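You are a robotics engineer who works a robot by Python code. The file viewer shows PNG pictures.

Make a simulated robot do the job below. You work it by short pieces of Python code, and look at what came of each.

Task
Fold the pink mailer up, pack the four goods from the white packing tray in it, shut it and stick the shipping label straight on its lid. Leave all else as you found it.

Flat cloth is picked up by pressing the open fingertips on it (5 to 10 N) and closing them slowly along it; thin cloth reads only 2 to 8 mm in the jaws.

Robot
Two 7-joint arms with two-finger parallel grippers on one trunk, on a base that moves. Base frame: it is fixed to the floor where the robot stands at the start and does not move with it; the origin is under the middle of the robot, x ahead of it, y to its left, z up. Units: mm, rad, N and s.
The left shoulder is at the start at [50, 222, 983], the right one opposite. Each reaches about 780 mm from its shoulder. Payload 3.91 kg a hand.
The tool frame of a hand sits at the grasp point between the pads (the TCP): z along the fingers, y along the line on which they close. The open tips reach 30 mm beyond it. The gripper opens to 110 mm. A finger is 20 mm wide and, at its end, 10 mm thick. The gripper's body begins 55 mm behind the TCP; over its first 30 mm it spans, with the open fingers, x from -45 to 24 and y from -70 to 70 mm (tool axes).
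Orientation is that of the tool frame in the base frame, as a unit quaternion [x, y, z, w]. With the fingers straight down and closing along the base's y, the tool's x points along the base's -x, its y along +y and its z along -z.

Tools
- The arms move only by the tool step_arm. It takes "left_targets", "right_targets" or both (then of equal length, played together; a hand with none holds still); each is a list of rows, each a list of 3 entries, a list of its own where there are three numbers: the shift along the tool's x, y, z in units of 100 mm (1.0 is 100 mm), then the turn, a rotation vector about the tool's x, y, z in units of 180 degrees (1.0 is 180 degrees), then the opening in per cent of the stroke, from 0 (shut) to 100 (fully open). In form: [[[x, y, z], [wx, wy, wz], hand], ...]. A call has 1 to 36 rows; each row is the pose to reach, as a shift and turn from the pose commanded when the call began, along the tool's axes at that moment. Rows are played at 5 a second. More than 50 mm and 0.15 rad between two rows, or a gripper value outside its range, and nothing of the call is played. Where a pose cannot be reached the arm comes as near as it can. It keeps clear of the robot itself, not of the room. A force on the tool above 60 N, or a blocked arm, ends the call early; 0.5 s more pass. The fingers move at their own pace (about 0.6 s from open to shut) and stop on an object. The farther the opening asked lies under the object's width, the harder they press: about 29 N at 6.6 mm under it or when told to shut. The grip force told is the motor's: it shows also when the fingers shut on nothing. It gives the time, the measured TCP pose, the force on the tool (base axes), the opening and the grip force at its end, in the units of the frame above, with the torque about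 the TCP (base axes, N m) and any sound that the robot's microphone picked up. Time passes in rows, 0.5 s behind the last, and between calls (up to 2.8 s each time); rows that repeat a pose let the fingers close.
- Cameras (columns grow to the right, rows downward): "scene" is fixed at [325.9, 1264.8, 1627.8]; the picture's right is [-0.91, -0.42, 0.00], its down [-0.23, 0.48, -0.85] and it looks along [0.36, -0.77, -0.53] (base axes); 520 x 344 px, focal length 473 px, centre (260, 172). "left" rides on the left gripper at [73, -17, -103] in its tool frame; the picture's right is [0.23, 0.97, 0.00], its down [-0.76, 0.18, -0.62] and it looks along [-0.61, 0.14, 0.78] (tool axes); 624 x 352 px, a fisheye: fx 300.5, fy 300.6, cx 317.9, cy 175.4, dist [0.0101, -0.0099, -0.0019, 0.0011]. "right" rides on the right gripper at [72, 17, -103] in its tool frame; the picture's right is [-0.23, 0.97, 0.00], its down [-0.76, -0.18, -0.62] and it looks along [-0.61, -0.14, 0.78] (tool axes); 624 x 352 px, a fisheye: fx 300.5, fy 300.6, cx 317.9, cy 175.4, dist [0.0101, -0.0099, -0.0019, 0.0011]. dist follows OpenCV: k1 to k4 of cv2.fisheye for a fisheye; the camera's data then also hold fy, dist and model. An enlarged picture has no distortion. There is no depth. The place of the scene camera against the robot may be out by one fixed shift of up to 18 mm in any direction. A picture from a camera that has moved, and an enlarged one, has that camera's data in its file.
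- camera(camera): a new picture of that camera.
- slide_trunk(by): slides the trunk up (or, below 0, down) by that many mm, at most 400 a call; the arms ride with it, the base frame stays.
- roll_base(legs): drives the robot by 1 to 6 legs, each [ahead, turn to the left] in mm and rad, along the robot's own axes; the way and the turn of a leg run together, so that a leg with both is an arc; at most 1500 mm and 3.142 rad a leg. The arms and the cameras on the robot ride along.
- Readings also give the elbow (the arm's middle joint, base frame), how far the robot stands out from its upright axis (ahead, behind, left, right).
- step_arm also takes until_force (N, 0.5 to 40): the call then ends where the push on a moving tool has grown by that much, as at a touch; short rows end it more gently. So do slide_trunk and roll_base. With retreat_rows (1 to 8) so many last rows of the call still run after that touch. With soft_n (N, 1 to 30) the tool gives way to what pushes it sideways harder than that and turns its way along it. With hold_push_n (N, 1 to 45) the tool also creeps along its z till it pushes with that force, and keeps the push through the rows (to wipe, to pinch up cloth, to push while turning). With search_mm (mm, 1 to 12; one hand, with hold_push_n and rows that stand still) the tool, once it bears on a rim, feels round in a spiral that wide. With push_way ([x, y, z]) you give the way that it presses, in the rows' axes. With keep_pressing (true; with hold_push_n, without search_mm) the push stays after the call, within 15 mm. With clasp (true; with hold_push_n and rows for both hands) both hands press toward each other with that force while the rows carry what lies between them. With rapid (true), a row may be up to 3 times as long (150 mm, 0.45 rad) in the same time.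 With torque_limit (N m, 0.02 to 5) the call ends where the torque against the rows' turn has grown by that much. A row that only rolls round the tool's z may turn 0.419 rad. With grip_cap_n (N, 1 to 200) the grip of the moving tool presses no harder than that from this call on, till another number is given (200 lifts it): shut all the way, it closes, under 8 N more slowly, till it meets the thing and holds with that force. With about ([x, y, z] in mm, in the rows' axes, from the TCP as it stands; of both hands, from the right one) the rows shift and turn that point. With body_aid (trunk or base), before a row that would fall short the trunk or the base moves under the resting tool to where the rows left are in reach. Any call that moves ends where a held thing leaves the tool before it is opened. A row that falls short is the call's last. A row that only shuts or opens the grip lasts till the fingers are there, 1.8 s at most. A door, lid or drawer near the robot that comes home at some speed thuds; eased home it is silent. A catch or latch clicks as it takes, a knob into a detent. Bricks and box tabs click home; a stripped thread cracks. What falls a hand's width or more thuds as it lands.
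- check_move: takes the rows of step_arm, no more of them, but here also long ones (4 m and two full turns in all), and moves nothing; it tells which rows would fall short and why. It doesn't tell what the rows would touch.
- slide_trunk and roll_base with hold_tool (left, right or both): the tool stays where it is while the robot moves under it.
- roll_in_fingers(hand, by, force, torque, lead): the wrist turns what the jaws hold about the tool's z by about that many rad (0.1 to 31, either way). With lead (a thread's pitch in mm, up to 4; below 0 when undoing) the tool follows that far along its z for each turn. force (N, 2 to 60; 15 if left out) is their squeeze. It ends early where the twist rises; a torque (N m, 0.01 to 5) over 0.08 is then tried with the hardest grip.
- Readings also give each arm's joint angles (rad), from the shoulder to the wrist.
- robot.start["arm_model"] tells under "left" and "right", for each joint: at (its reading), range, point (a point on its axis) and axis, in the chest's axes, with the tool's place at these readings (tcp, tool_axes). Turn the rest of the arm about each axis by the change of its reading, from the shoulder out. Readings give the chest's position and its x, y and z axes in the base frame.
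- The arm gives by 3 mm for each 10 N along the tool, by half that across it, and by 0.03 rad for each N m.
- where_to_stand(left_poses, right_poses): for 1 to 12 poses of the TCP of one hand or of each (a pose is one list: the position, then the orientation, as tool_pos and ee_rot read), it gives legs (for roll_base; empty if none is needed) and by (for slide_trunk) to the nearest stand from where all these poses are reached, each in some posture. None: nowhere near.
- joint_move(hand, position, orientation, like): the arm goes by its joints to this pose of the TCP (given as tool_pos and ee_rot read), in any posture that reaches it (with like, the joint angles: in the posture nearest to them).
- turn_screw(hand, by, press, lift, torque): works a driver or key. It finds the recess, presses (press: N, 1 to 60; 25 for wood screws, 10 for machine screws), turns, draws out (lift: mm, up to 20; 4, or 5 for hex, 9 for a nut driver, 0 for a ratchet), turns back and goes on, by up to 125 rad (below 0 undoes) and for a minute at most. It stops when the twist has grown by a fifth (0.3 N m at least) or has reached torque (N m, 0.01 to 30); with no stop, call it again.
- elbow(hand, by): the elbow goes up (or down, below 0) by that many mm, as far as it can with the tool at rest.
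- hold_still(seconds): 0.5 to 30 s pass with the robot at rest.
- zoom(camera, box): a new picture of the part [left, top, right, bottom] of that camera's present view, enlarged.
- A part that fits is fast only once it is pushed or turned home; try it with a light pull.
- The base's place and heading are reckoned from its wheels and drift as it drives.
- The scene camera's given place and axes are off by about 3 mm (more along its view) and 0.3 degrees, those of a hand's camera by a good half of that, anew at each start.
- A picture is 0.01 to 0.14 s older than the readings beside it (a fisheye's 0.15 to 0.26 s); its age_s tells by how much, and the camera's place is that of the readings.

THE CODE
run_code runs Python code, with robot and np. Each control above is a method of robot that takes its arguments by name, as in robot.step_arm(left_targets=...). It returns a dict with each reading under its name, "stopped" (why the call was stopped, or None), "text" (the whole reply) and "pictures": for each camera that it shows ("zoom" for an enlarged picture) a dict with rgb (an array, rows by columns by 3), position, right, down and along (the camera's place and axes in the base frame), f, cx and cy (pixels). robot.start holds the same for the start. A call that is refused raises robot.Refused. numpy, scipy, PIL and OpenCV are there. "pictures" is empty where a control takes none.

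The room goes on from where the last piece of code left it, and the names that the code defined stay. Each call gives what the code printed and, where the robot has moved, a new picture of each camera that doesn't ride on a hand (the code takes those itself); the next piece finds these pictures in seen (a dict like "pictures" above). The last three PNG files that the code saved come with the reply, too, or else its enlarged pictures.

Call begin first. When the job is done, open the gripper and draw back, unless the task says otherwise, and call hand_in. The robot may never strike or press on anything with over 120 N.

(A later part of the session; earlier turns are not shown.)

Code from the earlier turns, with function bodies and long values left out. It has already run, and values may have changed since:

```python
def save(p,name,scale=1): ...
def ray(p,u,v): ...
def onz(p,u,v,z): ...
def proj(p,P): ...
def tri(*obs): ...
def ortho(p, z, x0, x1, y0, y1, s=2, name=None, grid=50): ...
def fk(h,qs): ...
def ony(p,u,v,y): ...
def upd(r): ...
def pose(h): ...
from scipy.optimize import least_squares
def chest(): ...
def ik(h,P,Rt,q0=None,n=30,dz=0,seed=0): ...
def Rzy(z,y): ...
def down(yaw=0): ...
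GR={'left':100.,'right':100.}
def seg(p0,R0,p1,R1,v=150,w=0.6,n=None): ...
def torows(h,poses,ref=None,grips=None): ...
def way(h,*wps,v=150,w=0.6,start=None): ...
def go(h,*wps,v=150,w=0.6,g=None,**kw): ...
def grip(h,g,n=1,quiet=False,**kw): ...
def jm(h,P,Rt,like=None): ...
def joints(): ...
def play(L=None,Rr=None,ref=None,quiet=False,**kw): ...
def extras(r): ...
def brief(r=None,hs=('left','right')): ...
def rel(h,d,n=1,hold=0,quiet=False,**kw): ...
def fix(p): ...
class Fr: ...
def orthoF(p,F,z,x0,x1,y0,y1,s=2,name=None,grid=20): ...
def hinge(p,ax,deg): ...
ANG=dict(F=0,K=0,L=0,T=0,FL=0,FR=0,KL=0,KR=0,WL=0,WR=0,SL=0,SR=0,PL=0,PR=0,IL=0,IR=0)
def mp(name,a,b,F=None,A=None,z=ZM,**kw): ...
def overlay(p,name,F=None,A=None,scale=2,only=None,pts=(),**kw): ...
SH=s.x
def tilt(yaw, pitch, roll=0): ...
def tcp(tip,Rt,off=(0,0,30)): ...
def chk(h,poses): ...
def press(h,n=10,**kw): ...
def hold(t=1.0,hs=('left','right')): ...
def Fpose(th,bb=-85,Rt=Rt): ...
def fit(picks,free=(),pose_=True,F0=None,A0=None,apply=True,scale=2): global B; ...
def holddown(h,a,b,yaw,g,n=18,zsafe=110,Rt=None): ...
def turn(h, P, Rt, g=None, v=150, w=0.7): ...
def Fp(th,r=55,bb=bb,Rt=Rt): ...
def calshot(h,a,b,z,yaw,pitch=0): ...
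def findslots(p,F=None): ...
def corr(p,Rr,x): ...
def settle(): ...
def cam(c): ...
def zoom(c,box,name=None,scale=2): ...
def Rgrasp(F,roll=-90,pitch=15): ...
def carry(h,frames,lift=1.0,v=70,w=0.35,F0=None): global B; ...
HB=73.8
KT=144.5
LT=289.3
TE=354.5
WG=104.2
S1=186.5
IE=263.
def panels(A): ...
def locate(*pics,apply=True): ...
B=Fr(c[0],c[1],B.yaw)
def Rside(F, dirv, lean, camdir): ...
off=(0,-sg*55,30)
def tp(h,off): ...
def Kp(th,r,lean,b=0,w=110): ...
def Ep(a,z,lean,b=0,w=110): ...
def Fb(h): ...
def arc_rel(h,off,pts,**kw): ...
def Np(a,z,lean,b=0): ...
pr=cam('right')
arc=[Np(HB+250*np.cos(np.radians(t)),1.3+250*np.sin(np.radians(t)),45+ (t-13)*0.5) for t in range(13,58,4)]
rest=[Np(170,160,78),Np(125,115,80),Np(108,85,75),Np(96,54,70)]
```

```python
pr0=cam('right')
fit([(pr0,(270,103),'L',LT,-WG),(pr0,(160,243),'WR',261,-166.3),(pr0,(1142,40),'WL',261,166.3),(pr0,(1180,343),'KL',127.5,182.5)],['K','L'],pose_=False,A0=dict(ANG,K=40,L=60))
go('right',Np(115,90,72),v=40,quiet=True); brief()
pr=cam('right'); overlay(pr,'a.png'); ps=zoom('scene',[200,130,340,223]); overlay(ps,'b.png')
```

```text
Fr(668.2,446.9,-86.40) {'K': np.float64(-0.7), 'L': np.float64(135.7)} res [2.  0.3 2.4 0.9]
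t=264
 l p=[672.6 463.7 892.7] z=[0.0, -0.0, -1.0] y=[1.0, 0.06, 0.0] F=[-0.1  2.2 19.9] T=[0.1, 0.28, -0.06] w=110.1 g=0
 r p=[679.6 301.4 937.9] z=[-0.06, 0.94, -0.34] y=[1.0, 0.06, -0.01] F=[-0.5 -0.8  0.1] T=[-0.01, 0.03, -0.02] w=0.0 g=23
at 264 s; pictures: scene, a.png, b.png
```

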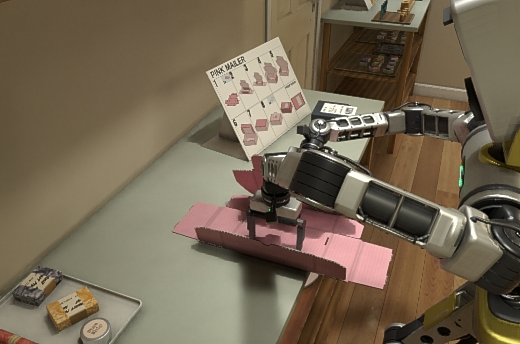

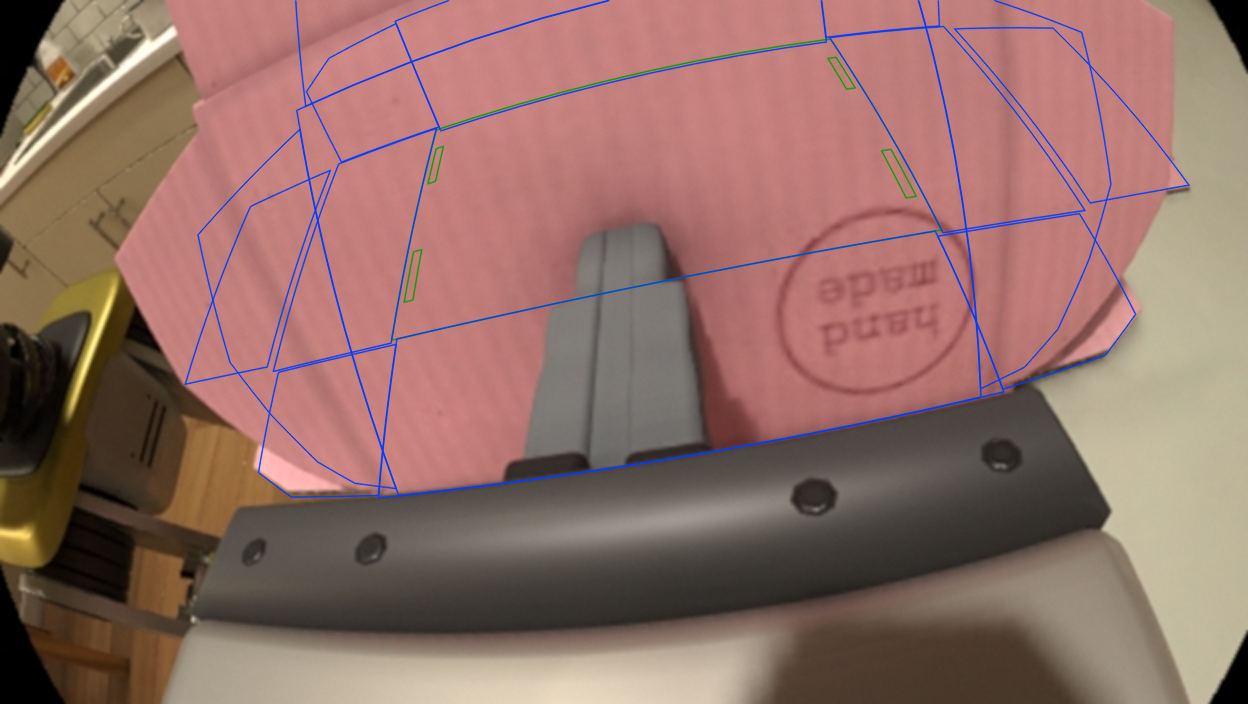

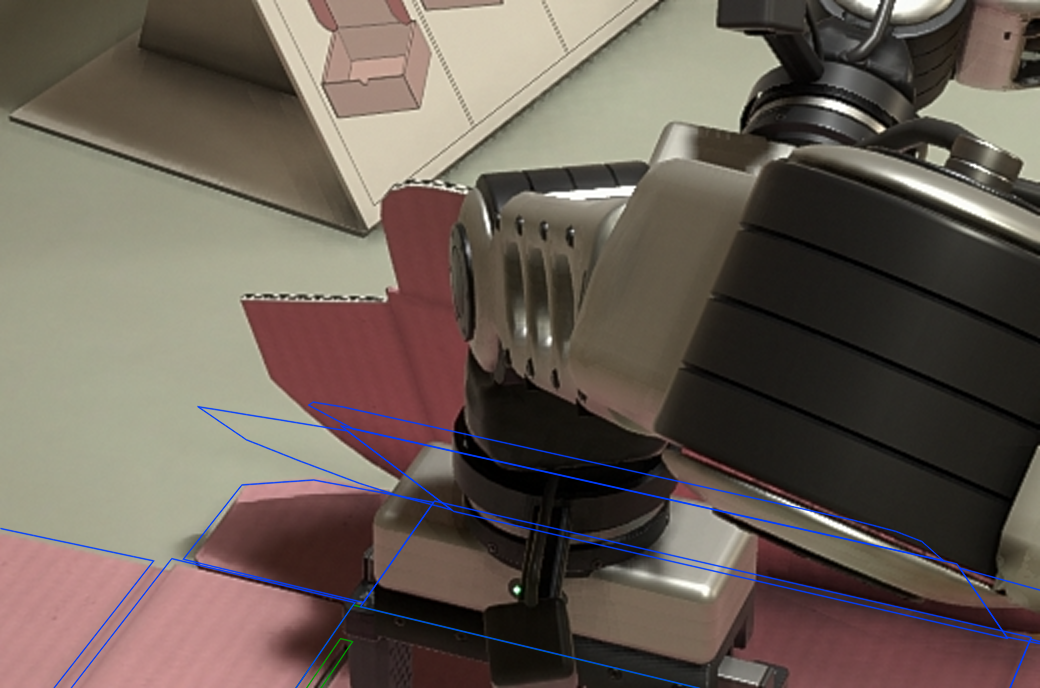

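```python
go('right',Np(190,90,50),v=100,quiet=True)
press('left',33)
go('right',Np(185,50,45,-113),quiet=True)
pr=cam('right')
overlay(pr,'a.png',A=dict(ANG,K=0,L=103,T=0)); 
orthoF(pr,B,0,100,260,-180,-20,s=5,name='b.png',grid=10)
chk('right',[Np(165,-6,45,-113),Np(135,-6,45,-113),Np(130,30,50,-113)])
```

```text
t=267
 l p=[672.6 463.6 892.6] z=[0.0, -0.0, -1.0] y=[1.0, 0.06, 0.0] F=[-1.6  4.3 31.7] T=[0.14, 0.48, -0.05] w=110.1 g=0
every row is in reach
at 269 s; pictures: scene, a.png, b.png
```

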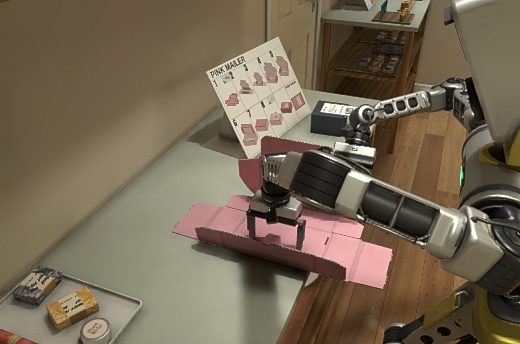

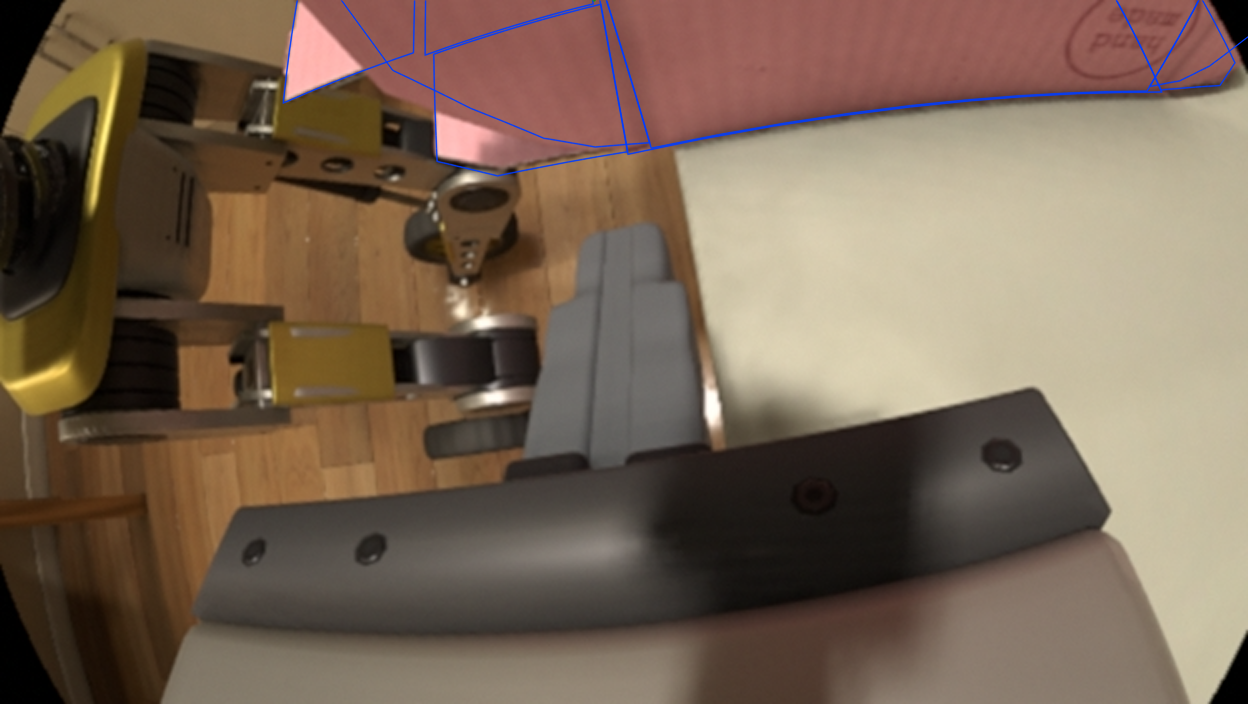

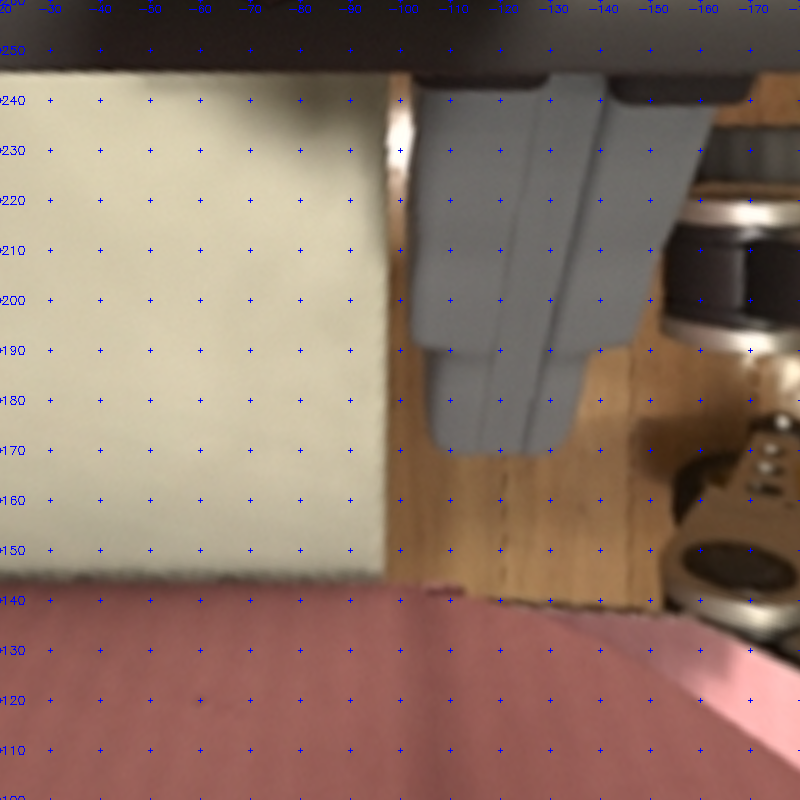

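```python
go('right',Np(162,-1,45,-114.5),v=50,until_force=6,quiet=True); print(tp('right',(10,0,28)),Fb('right'))
go('right',Np(139,-1,45,-114),v=25,until_force=8,quiet=True); print(tp('right',(10,0,28)),Fb('right'))
def Kn(th,b,lean=45,r=None):
    t=np.radians(th)
    if r is None: # edge of the wall on the finger's face, 9 mm behind the nose
        return Np(HB+70.7*np.cos(t)-9*np.sin(np.radians(lean)),1.3+70.7*np.sin(t)-9*np.cos(np.radians(lean)),lean,b)
    return Np(HB+r*np.cos(t),1.3+r*np.sin(t),lean,b)
play(Rr=[Kn(t,-113) for t in range(5,22,2)],quiet=True); print(tp('right',(10,0,28)),Fb('right'))
play(Rr=[Kn(t,-113+(t-21)*2,45+(t-21)*0.5) for t in range(23,46,2)]); print(tp('right',(10,0,28)),Fb('right'))
pr=cam('right'); overlay(pr,'a.png',A=dict(ANG,K=45,L=80,T=0)); ps=zoom('scene',[200,130,400,262]); overlay(ps,'b.png',A=dict(ANG,K=45,L=80,T=0))
```

```text
[ 160.3 -116.4   -3.4] [-0.5 -0.3 -0.5]
[ 140.5 -113.2   -1.2] [ 2.3 -0.1 -0.8]
[ 134.9 -112.7   21.2] [ 2.1  2.5 -3.6]
t=278
 l p=[675.5 464.6 892.8] z=[0.0, 0.0, -1.0] y=[1.0, 0.07, 0.0] F=[-0.1  5.3 34.1] T=[0.18, 0.53, 0.11] w=109.0 g=0
 r p=[613.6 298.6 910.8] z=[-0.06, 0.83, -0.55] y=[1.0, 0.07, -0.0] F=[ 0.  -4.  -4.5] T=[-0.1, -0.02, 0.01] w=0.0 g=23
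[115.7 -64.1  43.2] [ 4.  -0.3 -4.5]
at 279 s; pictures: scene, a.png, b.png
```

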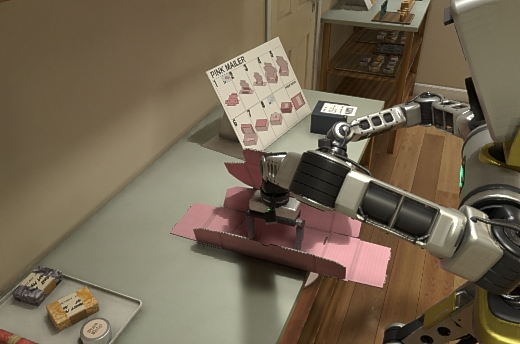

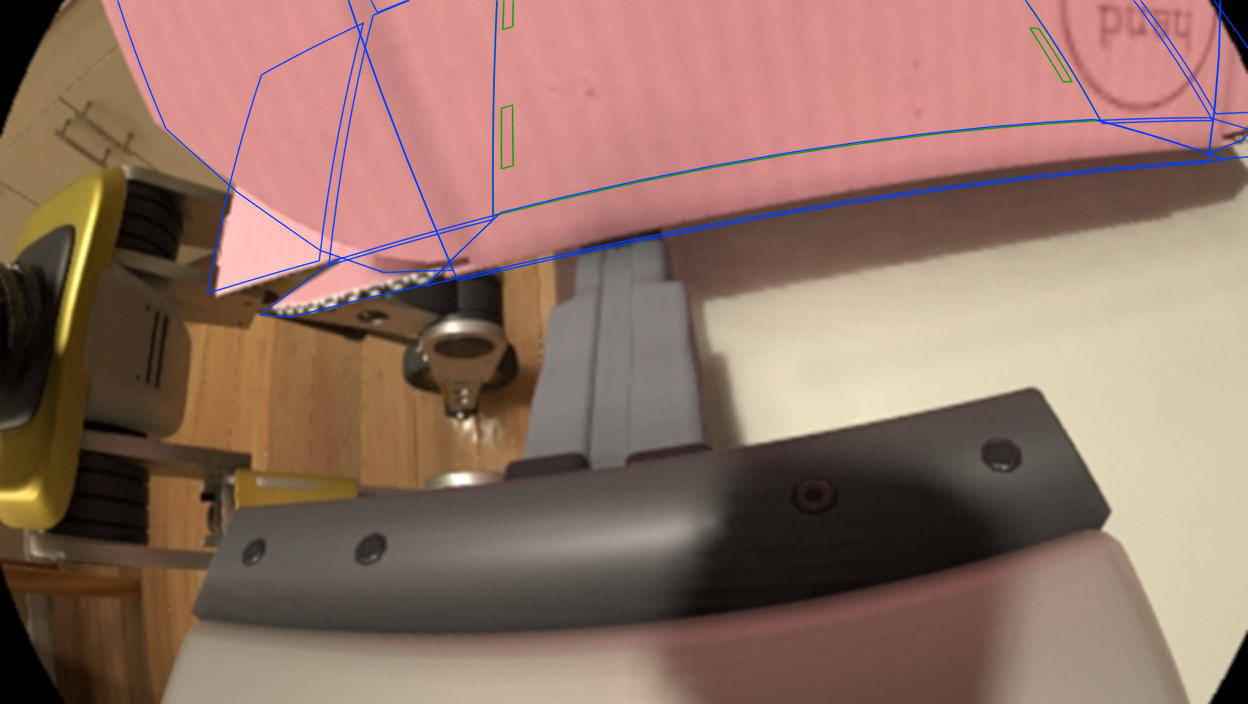

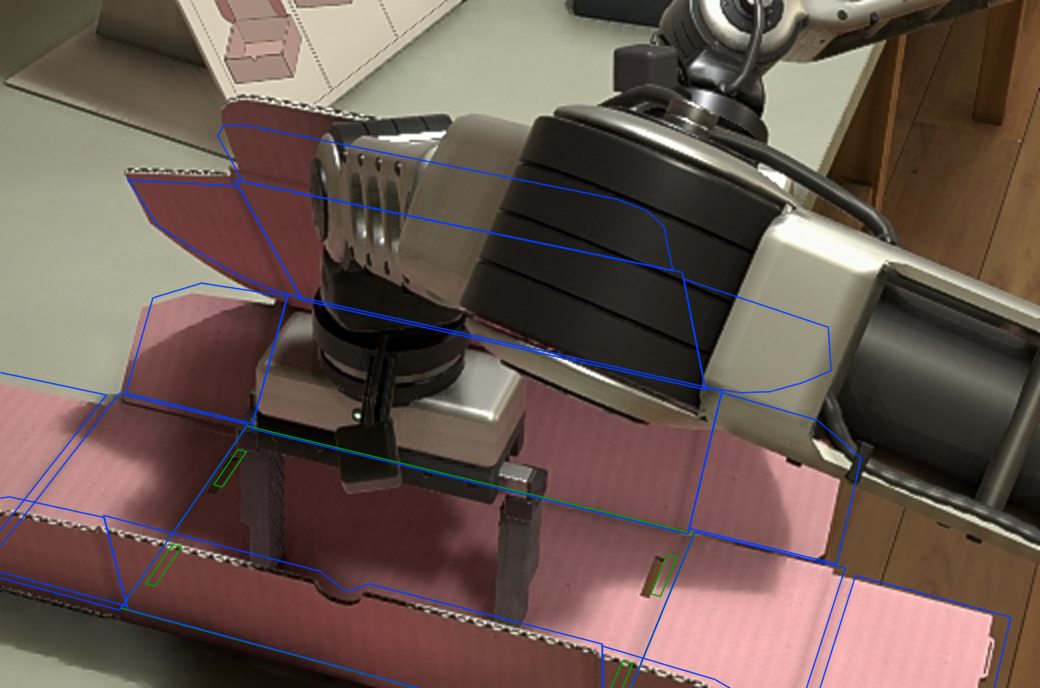

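```python
play(Rr=[Kn(t,min(0,-65+(t-45)*2.5),min(63,57+(t-45)*0.3),r=59) for t in range(47,72,2)]); print(tp('right',(10,0,28)),Fb('right'))
play(Rr=[Kn(t,0,63,r=59) for t in range(73,93,2)]); print(tp('right',(10,0,28)),Fb('right'))
pl=cam('left'); 
fit([(pl,(0,0),'B',0,0)],apply=False) if 0 else None
overlay(pl,'a.png',A=dict(ANG,K=90,L=15,T=0)); ps=zoom('scene',[180,110,400,256]); overlay(ps,'b.png',A=dict(ANG,K=90,L=15,T=0))
```

```text
t=282
 l p=[675.4 464.7 892.8] z=[0.0, 0.0, -1.0] y=[1.0, 0.07, 0.0] F=[ 0.   5.8 32.7] T=[0.15, 0.5, 0.12] w=109.0 g=0
 r p=[676.2 323.6 924.2] z=[-0.06, 0.89, -0.45] y=[1.0, 0.06, -0.01] F=[-0.2 -5.  -2.2] T=[-0.08, 0.03, 0.01] w=0.0 g=23
[94.   0.2 60. ] [ 5.  -0.5 -2.2]
t=284
 l p=[675.4 464.7 892.8] z=[0.0, 0.0, -1.0] y=[1.0, 0.07, 0.0] F=[ 1.   5.5 34.1] T=[0.19, 0.52, 0.08] w=109.0 g=0
 r p=[674.9 344.7 928.3] z=[-0.05, 0.89, -0.45] y=[1.0, 0.06, 0.01] F=[ 0.9 -5.9  1.9] T=[0.02, 0.02, -0.04] w=0.0 g=23
[72.9  0.4 64.3] [5.9 0.5 1.9]
at 285 s; pictures: scene, a.png, b.png
```

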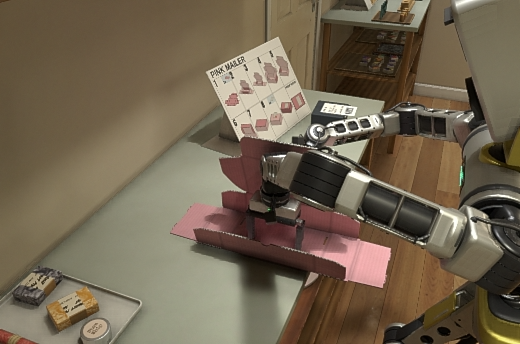

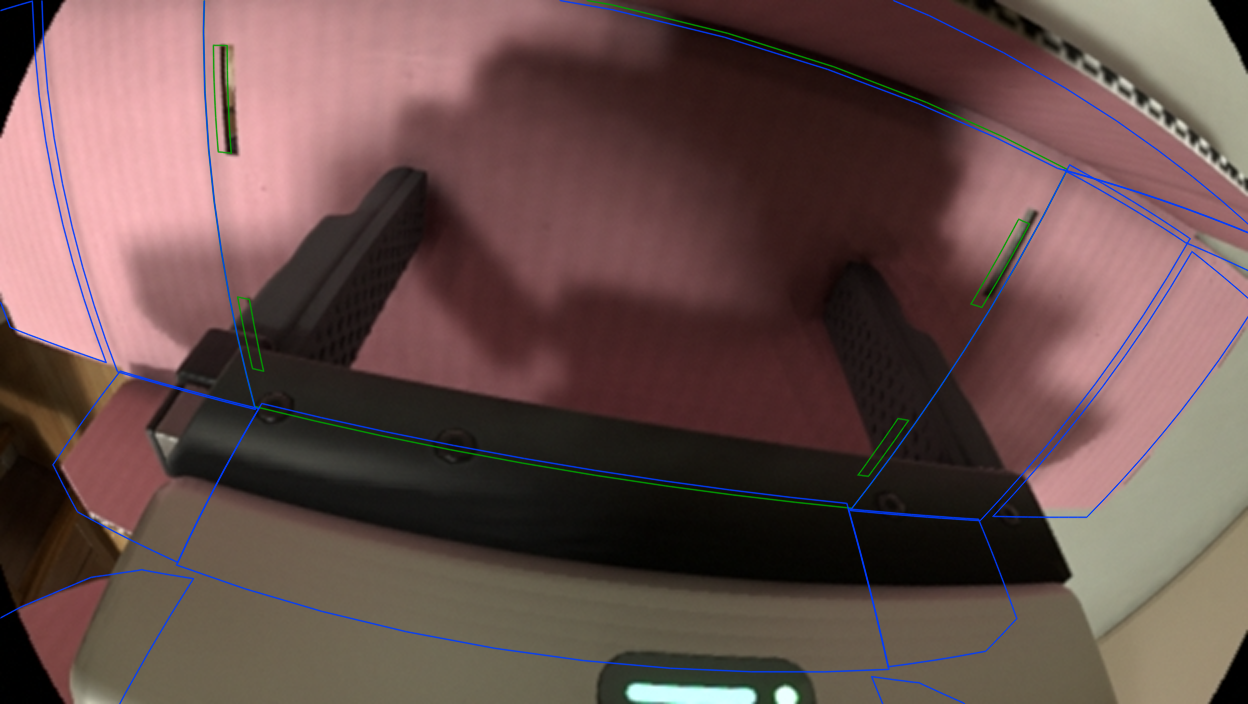

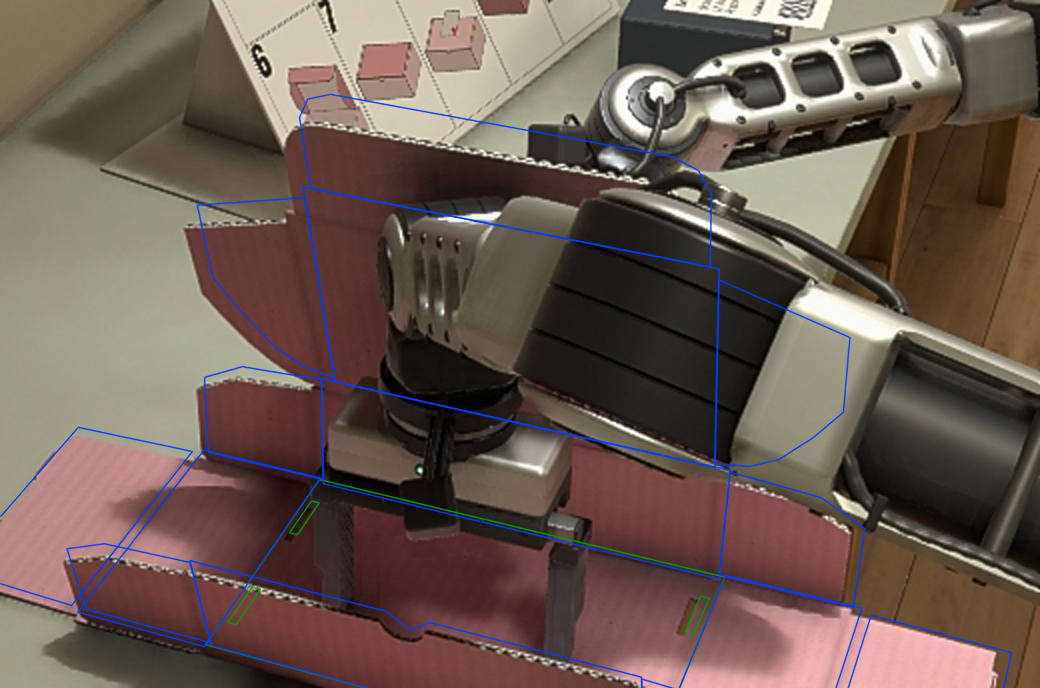

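```python
play(Rr=[Kn(t,0,60,r=58) for t in range(94,111,2)],quiet=True); print(tp('right',(10,0,28)),Fb('right'))
if np.linalg.norm(Fb('right'))<16:
    play(Rr=[Kn(t,0,57,r=58) for t in range(112,123,2)]); print(tp('right',(10,0,28)),Fb('right'))
ps0=zoom('scene',[180,110,400,256],'a.png'); pl0=cam('left')
play(Rr=[Kn(t,0,62,r=58) for t in range(118,66,-4)],quiet=True); print(tp('right',(10,0,28)),Fb('right'))
go('right',Np(150,70,62),quiet=True)
pr=cam('right'); save(pr,'b.png',2); ps=zoom('scene',[180,110,400,256],'c.png')
```

```text
[52.1 -1.1 55.6] [ 4.6 -0.5  4. ]
t=288
 l p=[675.3 464.7 892.8] z=[0.0, -0.0, -1.0] y=[1.0, 0.07, 0.0] F=[ 1.8  5.2 32.8] T=[0.06, 0.58, 0.07] w=109.0 g=0
 r p=[672.5 373.7 917.8] z=[-0.06, 0.84, -0.54] y=[1.0, 0.07, -0.0] F=[-1.1 -6.8  6.6] T=[0.09, -0.01, 0.05] w=0.0 g=22
[44.3 -0.5 50.6] [ 6.7 -1.5  6.6]
[92.3 -1.1 52.2] [-0.3  0.9 -0.2]
at 293 s; pictures: scene, a.png, b.png, c.png
```

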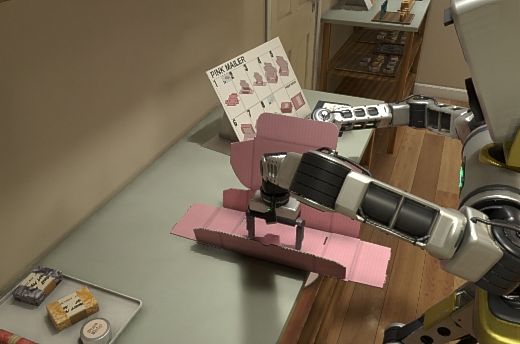

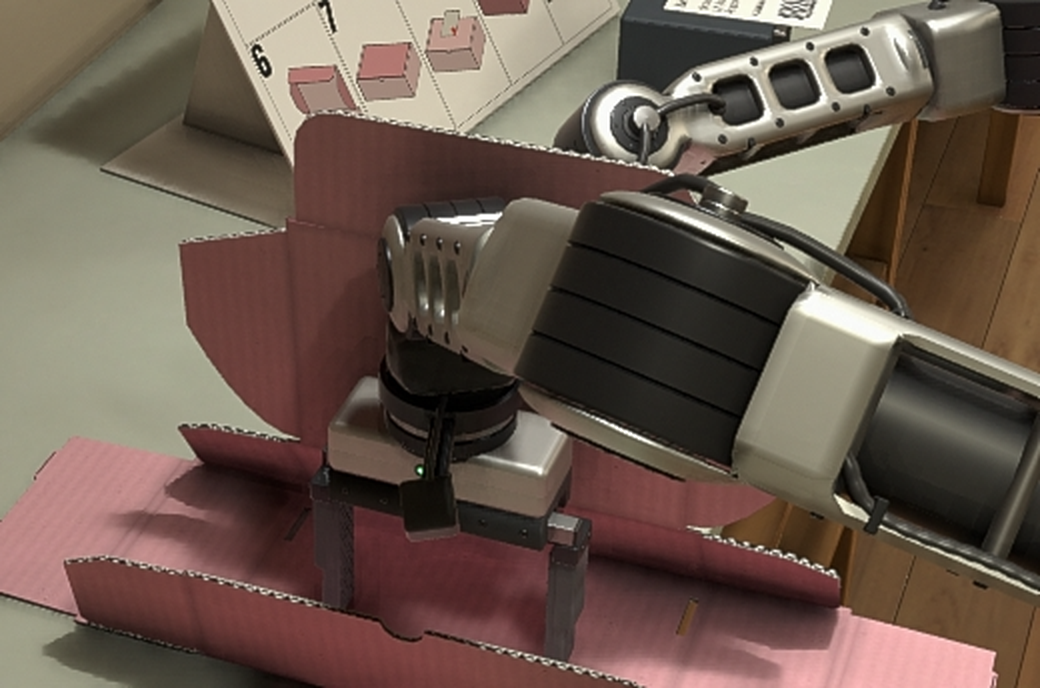

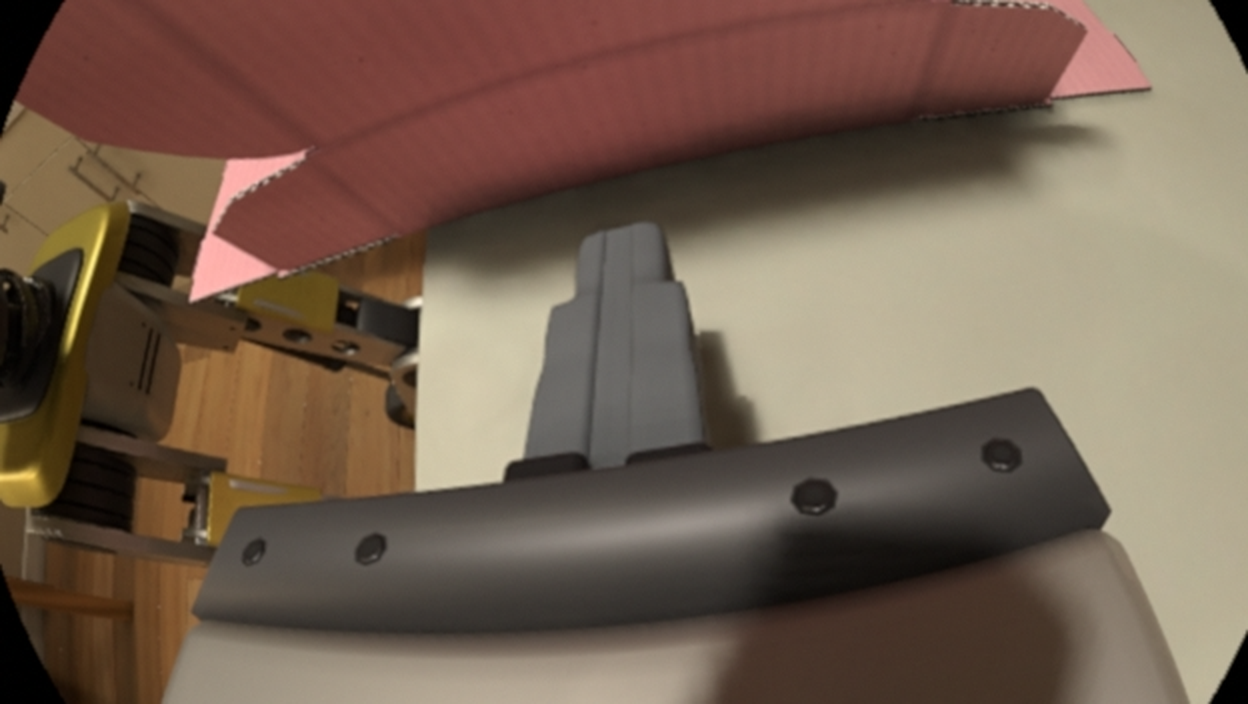

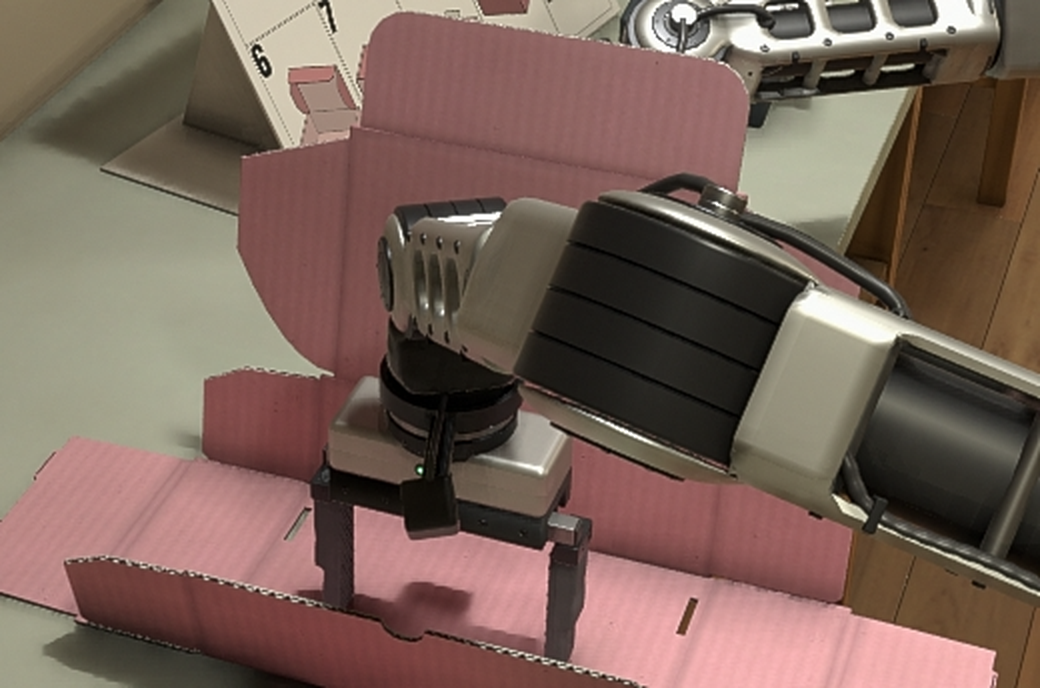

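```python
ANG.update(K=88,L=-5,T=0)
pl=cam('left')
fit([(pl,(228,45),'B',-54.3,-109.3),(pl,(232,153),'B',-24.3,-109.3),(pl,(1033,212),'B',-54.3,109.3),(pl,(985,297),'B',-24.3,109.3),
     (pr,(1150,88),'IL',68.7,IE),(pr,(191,300),'IR',68.7,-IE),(pr,(1086,30),'KL',127.5,182.5),(pr,(215,232),'KR',127.5,-182.5)],['K'])
def fitscene(ps,picks):
    global SH
    p0=dict(ps); p0['position']=ps['position']-SH
    def f(x):
        p=dict(p0); p['position']=p0['position']+x
        return np.concatenate([proj(p,mp(n,a,b,z=2.3))-np.array(uv)/2 for uv,n,a,b in picks]+[(x-SH)*0.05])
    s=least_squares(f,SH); print(s.x,s.fun); SH=s.x
    p=dict(p0); p['position']=p0['position']+SH; return p
old=SH.copy()
ps=fitscene(ps,[((297,524),'B',39.3,109.3),((687,616),'B',39.3,-109.3),((182,459),'SL',75.3,S1),((850,608),'SR',75.3,-S1),((77,437),'IL',68.7,IE),((997,652),'IR',68.7,-IE)])
fit([(ps,(204,380),'KL',127.5,182.5),(ps,(242,157),'WL',261,166.3),(ps,(351,127),'L',LT,WG),(ps,(65,562),'FL',-127.5,182.5),(ps,(385,622),'F',-145,11),(ps,(425,633),'F',-145,-11),(ps,(395,13),'T',TE,82)],['K','L','T','F'],pose_=False)
ps0['position']=ps0['position']-old+SH
fit([(ps0,(179,427),'KL',127.5,182.5),(ps0,(180,243),'WL',261,166.3),(ps0,(288,220),'L',LT,WG)],['K','L'],pose_=False,apply=False)
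overlay(ps,'a.png')
```

```text
Fr(672.4,449.2,-85.64) {'K': np.float64(80.8)} res [1.1 1.2 0.6 0.7 1.8 1.6 1.6 1.6]
[ 9.2  3.8 -9.8] [-0.9 -0.  -0.3  0.6  6.1 -0.9 -0.7  0.6 -4.2 -0.7  0.1  0.1 -0.1  0.3  0.4]
Fr(672.4,449.2,-85.64) {'K': np.float64(82.1), 'L': np.float64(-4.0), 'T': np.float64(7.6), 'F': np.float64(74.6)} res [2.2 2.  1.7 3.1 3.6 1.9 0.4]
Fr(672.4,449.2,-85.64) {'K': np.float64(124.3), 'L': np.float64(-31.3)} res [3.3 2.1 1.7]
at 293 s; pictures: a.png
```

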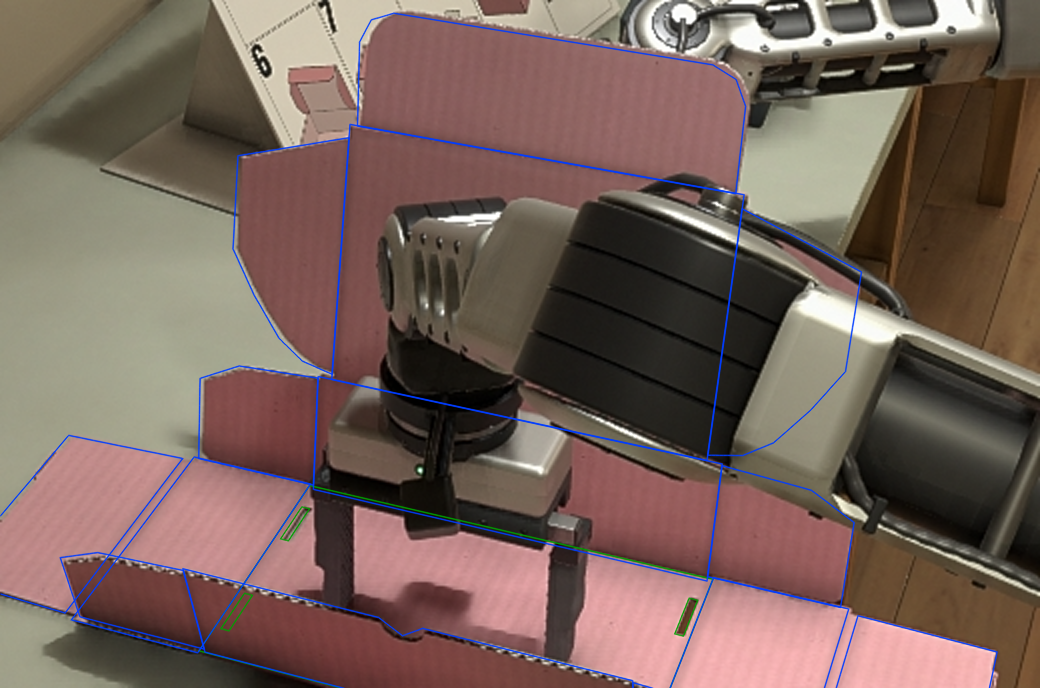

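```python
go('right',Kn(72,0,62,r=57),quiet=True)
play(Rr=[Kn(t,0,62-max(0,t-100)*0.3,r=57) for t in range(76,125,4)],quiet=True); print(tp('right',(10,0,28)),Fb('right'))
for t0 in (126,132):
    if np.linalg.norm(Fb('right'))<18:
        play(Rr=[Kn(t,0,53,r=57) for t in (t0,t0+2,t0+4)],quiet=True); print(tp('right',(10,0,28)),Fb('right'))
ps0=zoom('scene',[180,110,400,256],'a.png')
play(Rr=[Kn(t,0,55+max(0,125-t)*0.25,r=57) for t in range(132,76,-4)],quiet=True); print(tp('right',(10,0,28)),Fb('right'))
go('right',Np(150,70,70),quiet=True)
pr=cam('right'); overlay(pr,'b.png',A=dict(ANG,K=90,L=-20)); ps=zoom('scene',[180,95,400,241]); overlay(ps,'c.png',A=dict(ANG,K=90,L=-20))
```

```text
[44.7 -0.9 51.4] [ 6.5 -2.3  2.5]
[41.2  0.6 47.6] [14.  -4.4 10.5]
[78.2  0.2 53.2] [0.  0.2 0.3]
at 304 s; pictures: scene, a.png, b.png, c.png
```

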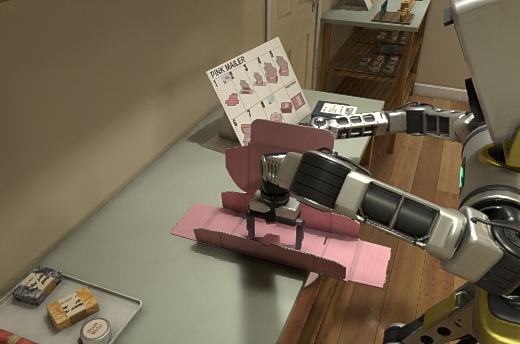

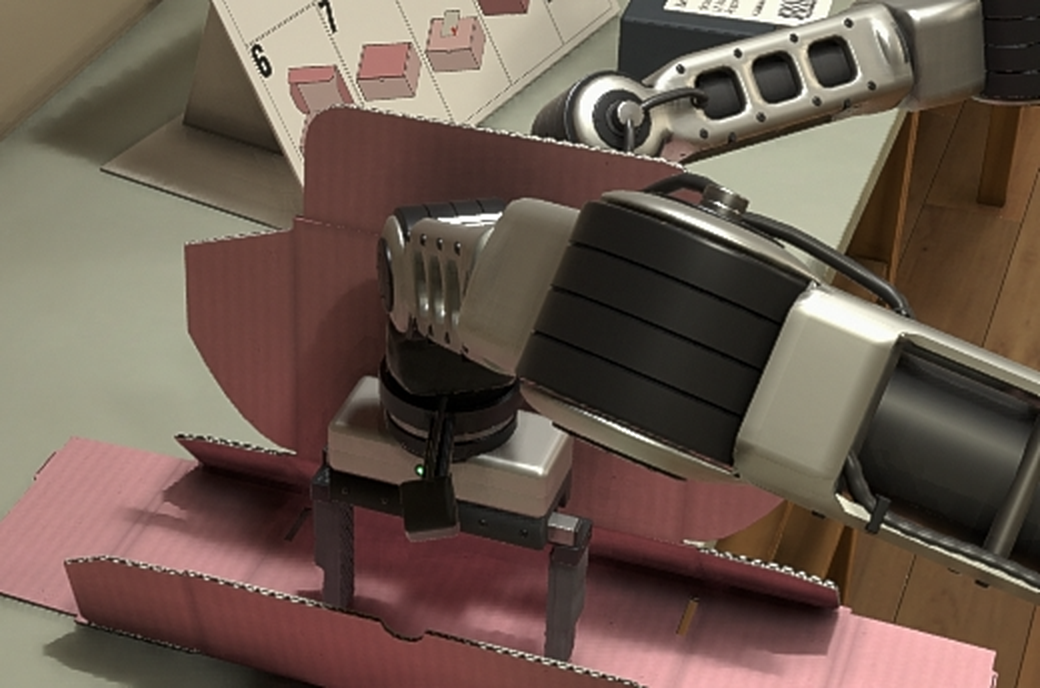

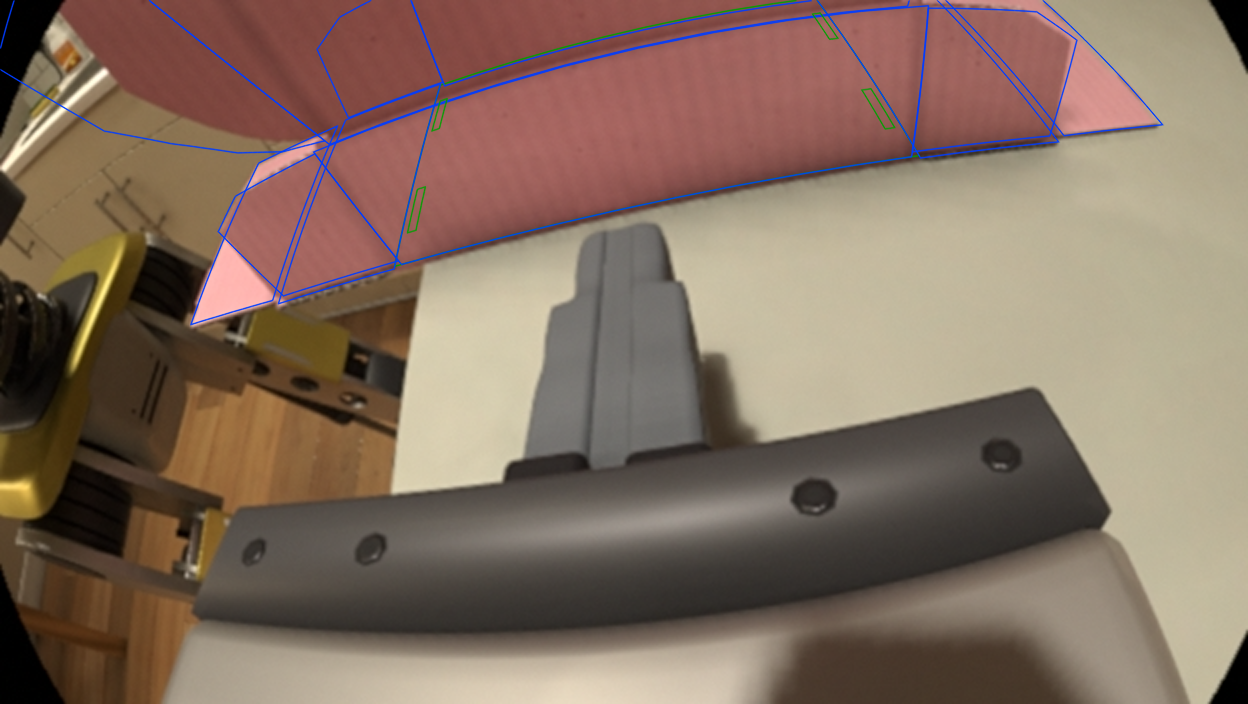

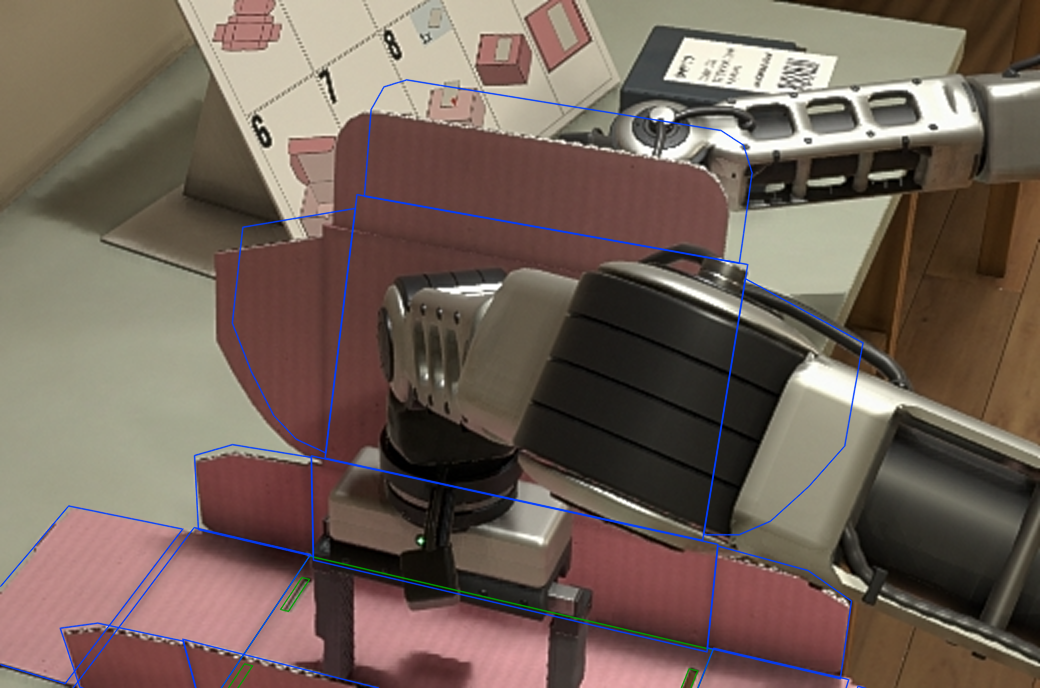

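```python
fit([(ps,(195,457),'KL',127.5,182.5),(ps,(216,254),'WL',261,166.3),(ps,(324,225),'L',LT,WG),(ps,(362,114),'T',TE,82)],['K','L','T'],pose_=False)
GR['right']=100
go('right',Np(110,18,45),quiet=True); go('right',Np(HB+3.5,17,45),v=30,until_force=3,quiet=True); print(tp('right',(10,0,28)),Fb('right'))
rel('left',[0,0,110],n=5,quiet=True)
def Fn(th,r=57,b=-30,lean=45):
    Rt=tilt(B.yaw,lean); t=np.radians(th)
    return (tcp(B(-HB-r*np.cos(t),b,1.3+r*np.sin(t)),Rt,(-10,0,28)),Rt)
chk('left',[(B(-130,-30,140),down(B.yaw)),Fn(45,r=90),Fn(65),Fn(130)])
go('left',(B(-130,-30,140),down(B.yaw)),g=0,quiet=True)
go('left',Fn(45,r=80),quiet=True); go('left',Fn(60),v=60,quiet=True); joints()
for a0,a1 in ((64,100),(104,118),(120,130)):
    play(L=[Fn(t) for t in np.linspace(a0,a1,8)],quiet=True); print(tp('left',(-10,0,28)),Fb('left'),Fb('right'))
ps0=zoom('scene',[160,150,400,309]); overlay(ps0,'a.png',A=dict(ANG,F=130))
play(L=[Fn(t) for t in np.linspace(126,70,10)],quiet=True)
go('left',(B(-110,0,170),tilt(B.yaw,0)),g=100,quiet=True)
pl=cam('left'); locate(pl); overlay(pl,'b.png',A=dict(ANG,F=90))
ps=zoom('scene',[160,110,400,269]); overlay(ps,'c.png',A=dict(ANG,F=90))
```

```text
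Fr(672.4,449.2,-85.64) {'K': np.float64(92.4), 'L': np.float64(-3.4), 'T': np.float64(1.9)} res [0.8 2.9 1.6 0.3]
[75.9 -0.6 15.5] [-0.2  0.3 -0.4]
every row is in reach
left [1.758, 0.972, -2.033, 1.751, -0.733, 0.824, 1.899] [396.3, 863.8, 1145.6]
right [1.223, 0.738, -1.393, 1.574, -1.204, 0.99, -0.969] [495.4, 0.8, 1047.1]
[-64.7 -28.9  56.9] [-3.8  0.9  0.9] [ 3.3 -0.6  3.3]
[-50.2 -30.5  52.1] [-8.8 -0.9  2.2] [ 5.9 -0.1  2.9]
[-40.3 -29.1  44.9] [-15.3  -1.5   2. ] [13.3  1.4  3. ]
1 slots
at 324 s; pictures: scene, a.png, b.png, c.png
```

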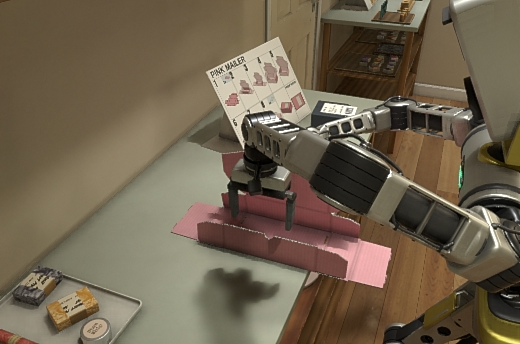

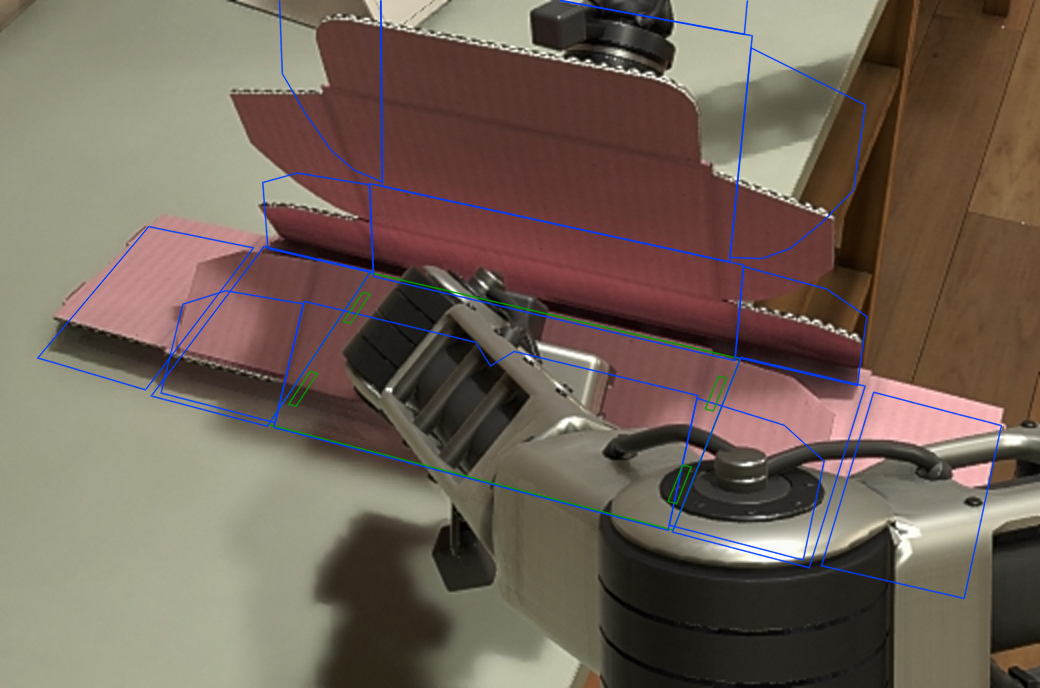

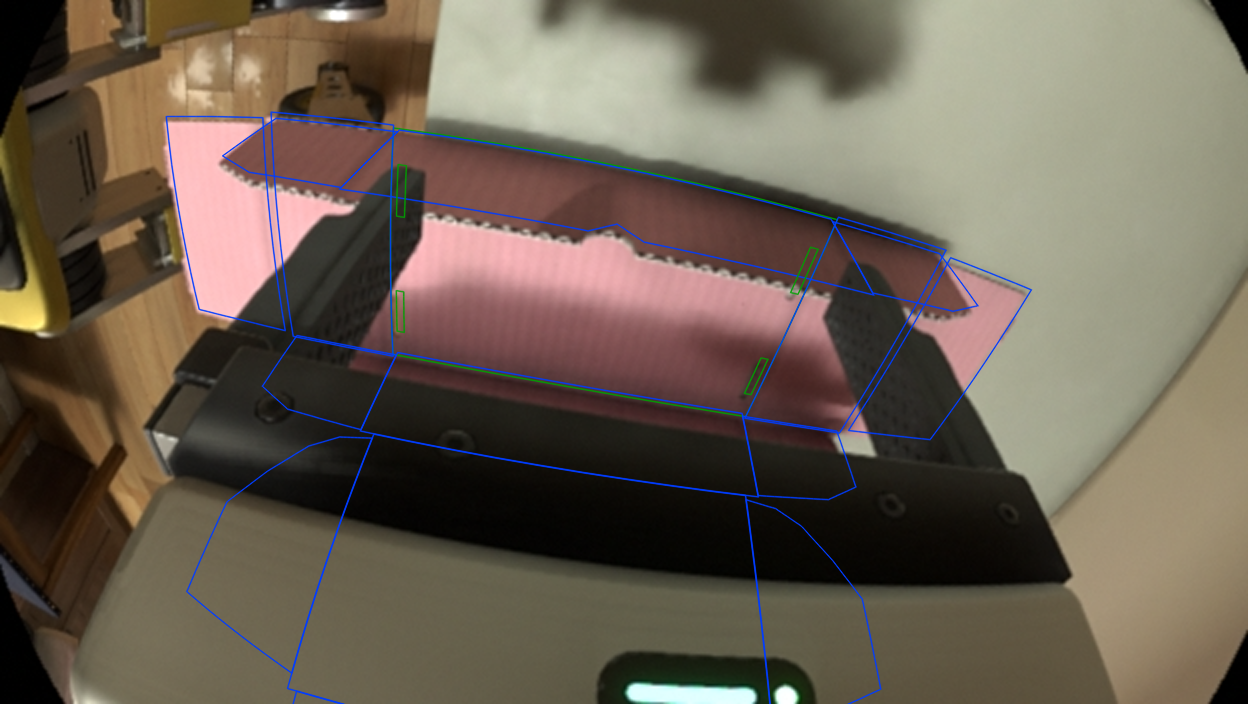

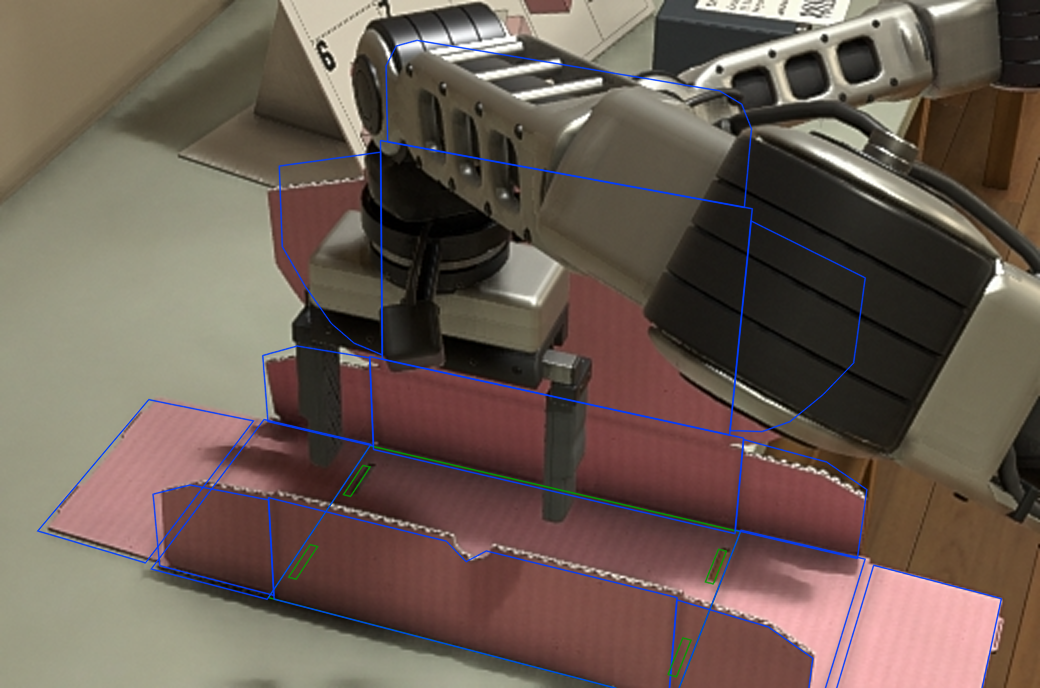

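```python
go('right',Np(150,70,70),quiet=True)
go('left',(B(-200,0,190),tilt(B.yaw,25)),quiet=True)
pl=cam('left'); save(pl,'a.png',2); pr=cam('right'); save(pr,'b.png',2)
ps=zoom('scene',[160,110,400,269],'c.png')
```

```text
at 328 s; pictures: scene, a.png, b.png, c.png
```

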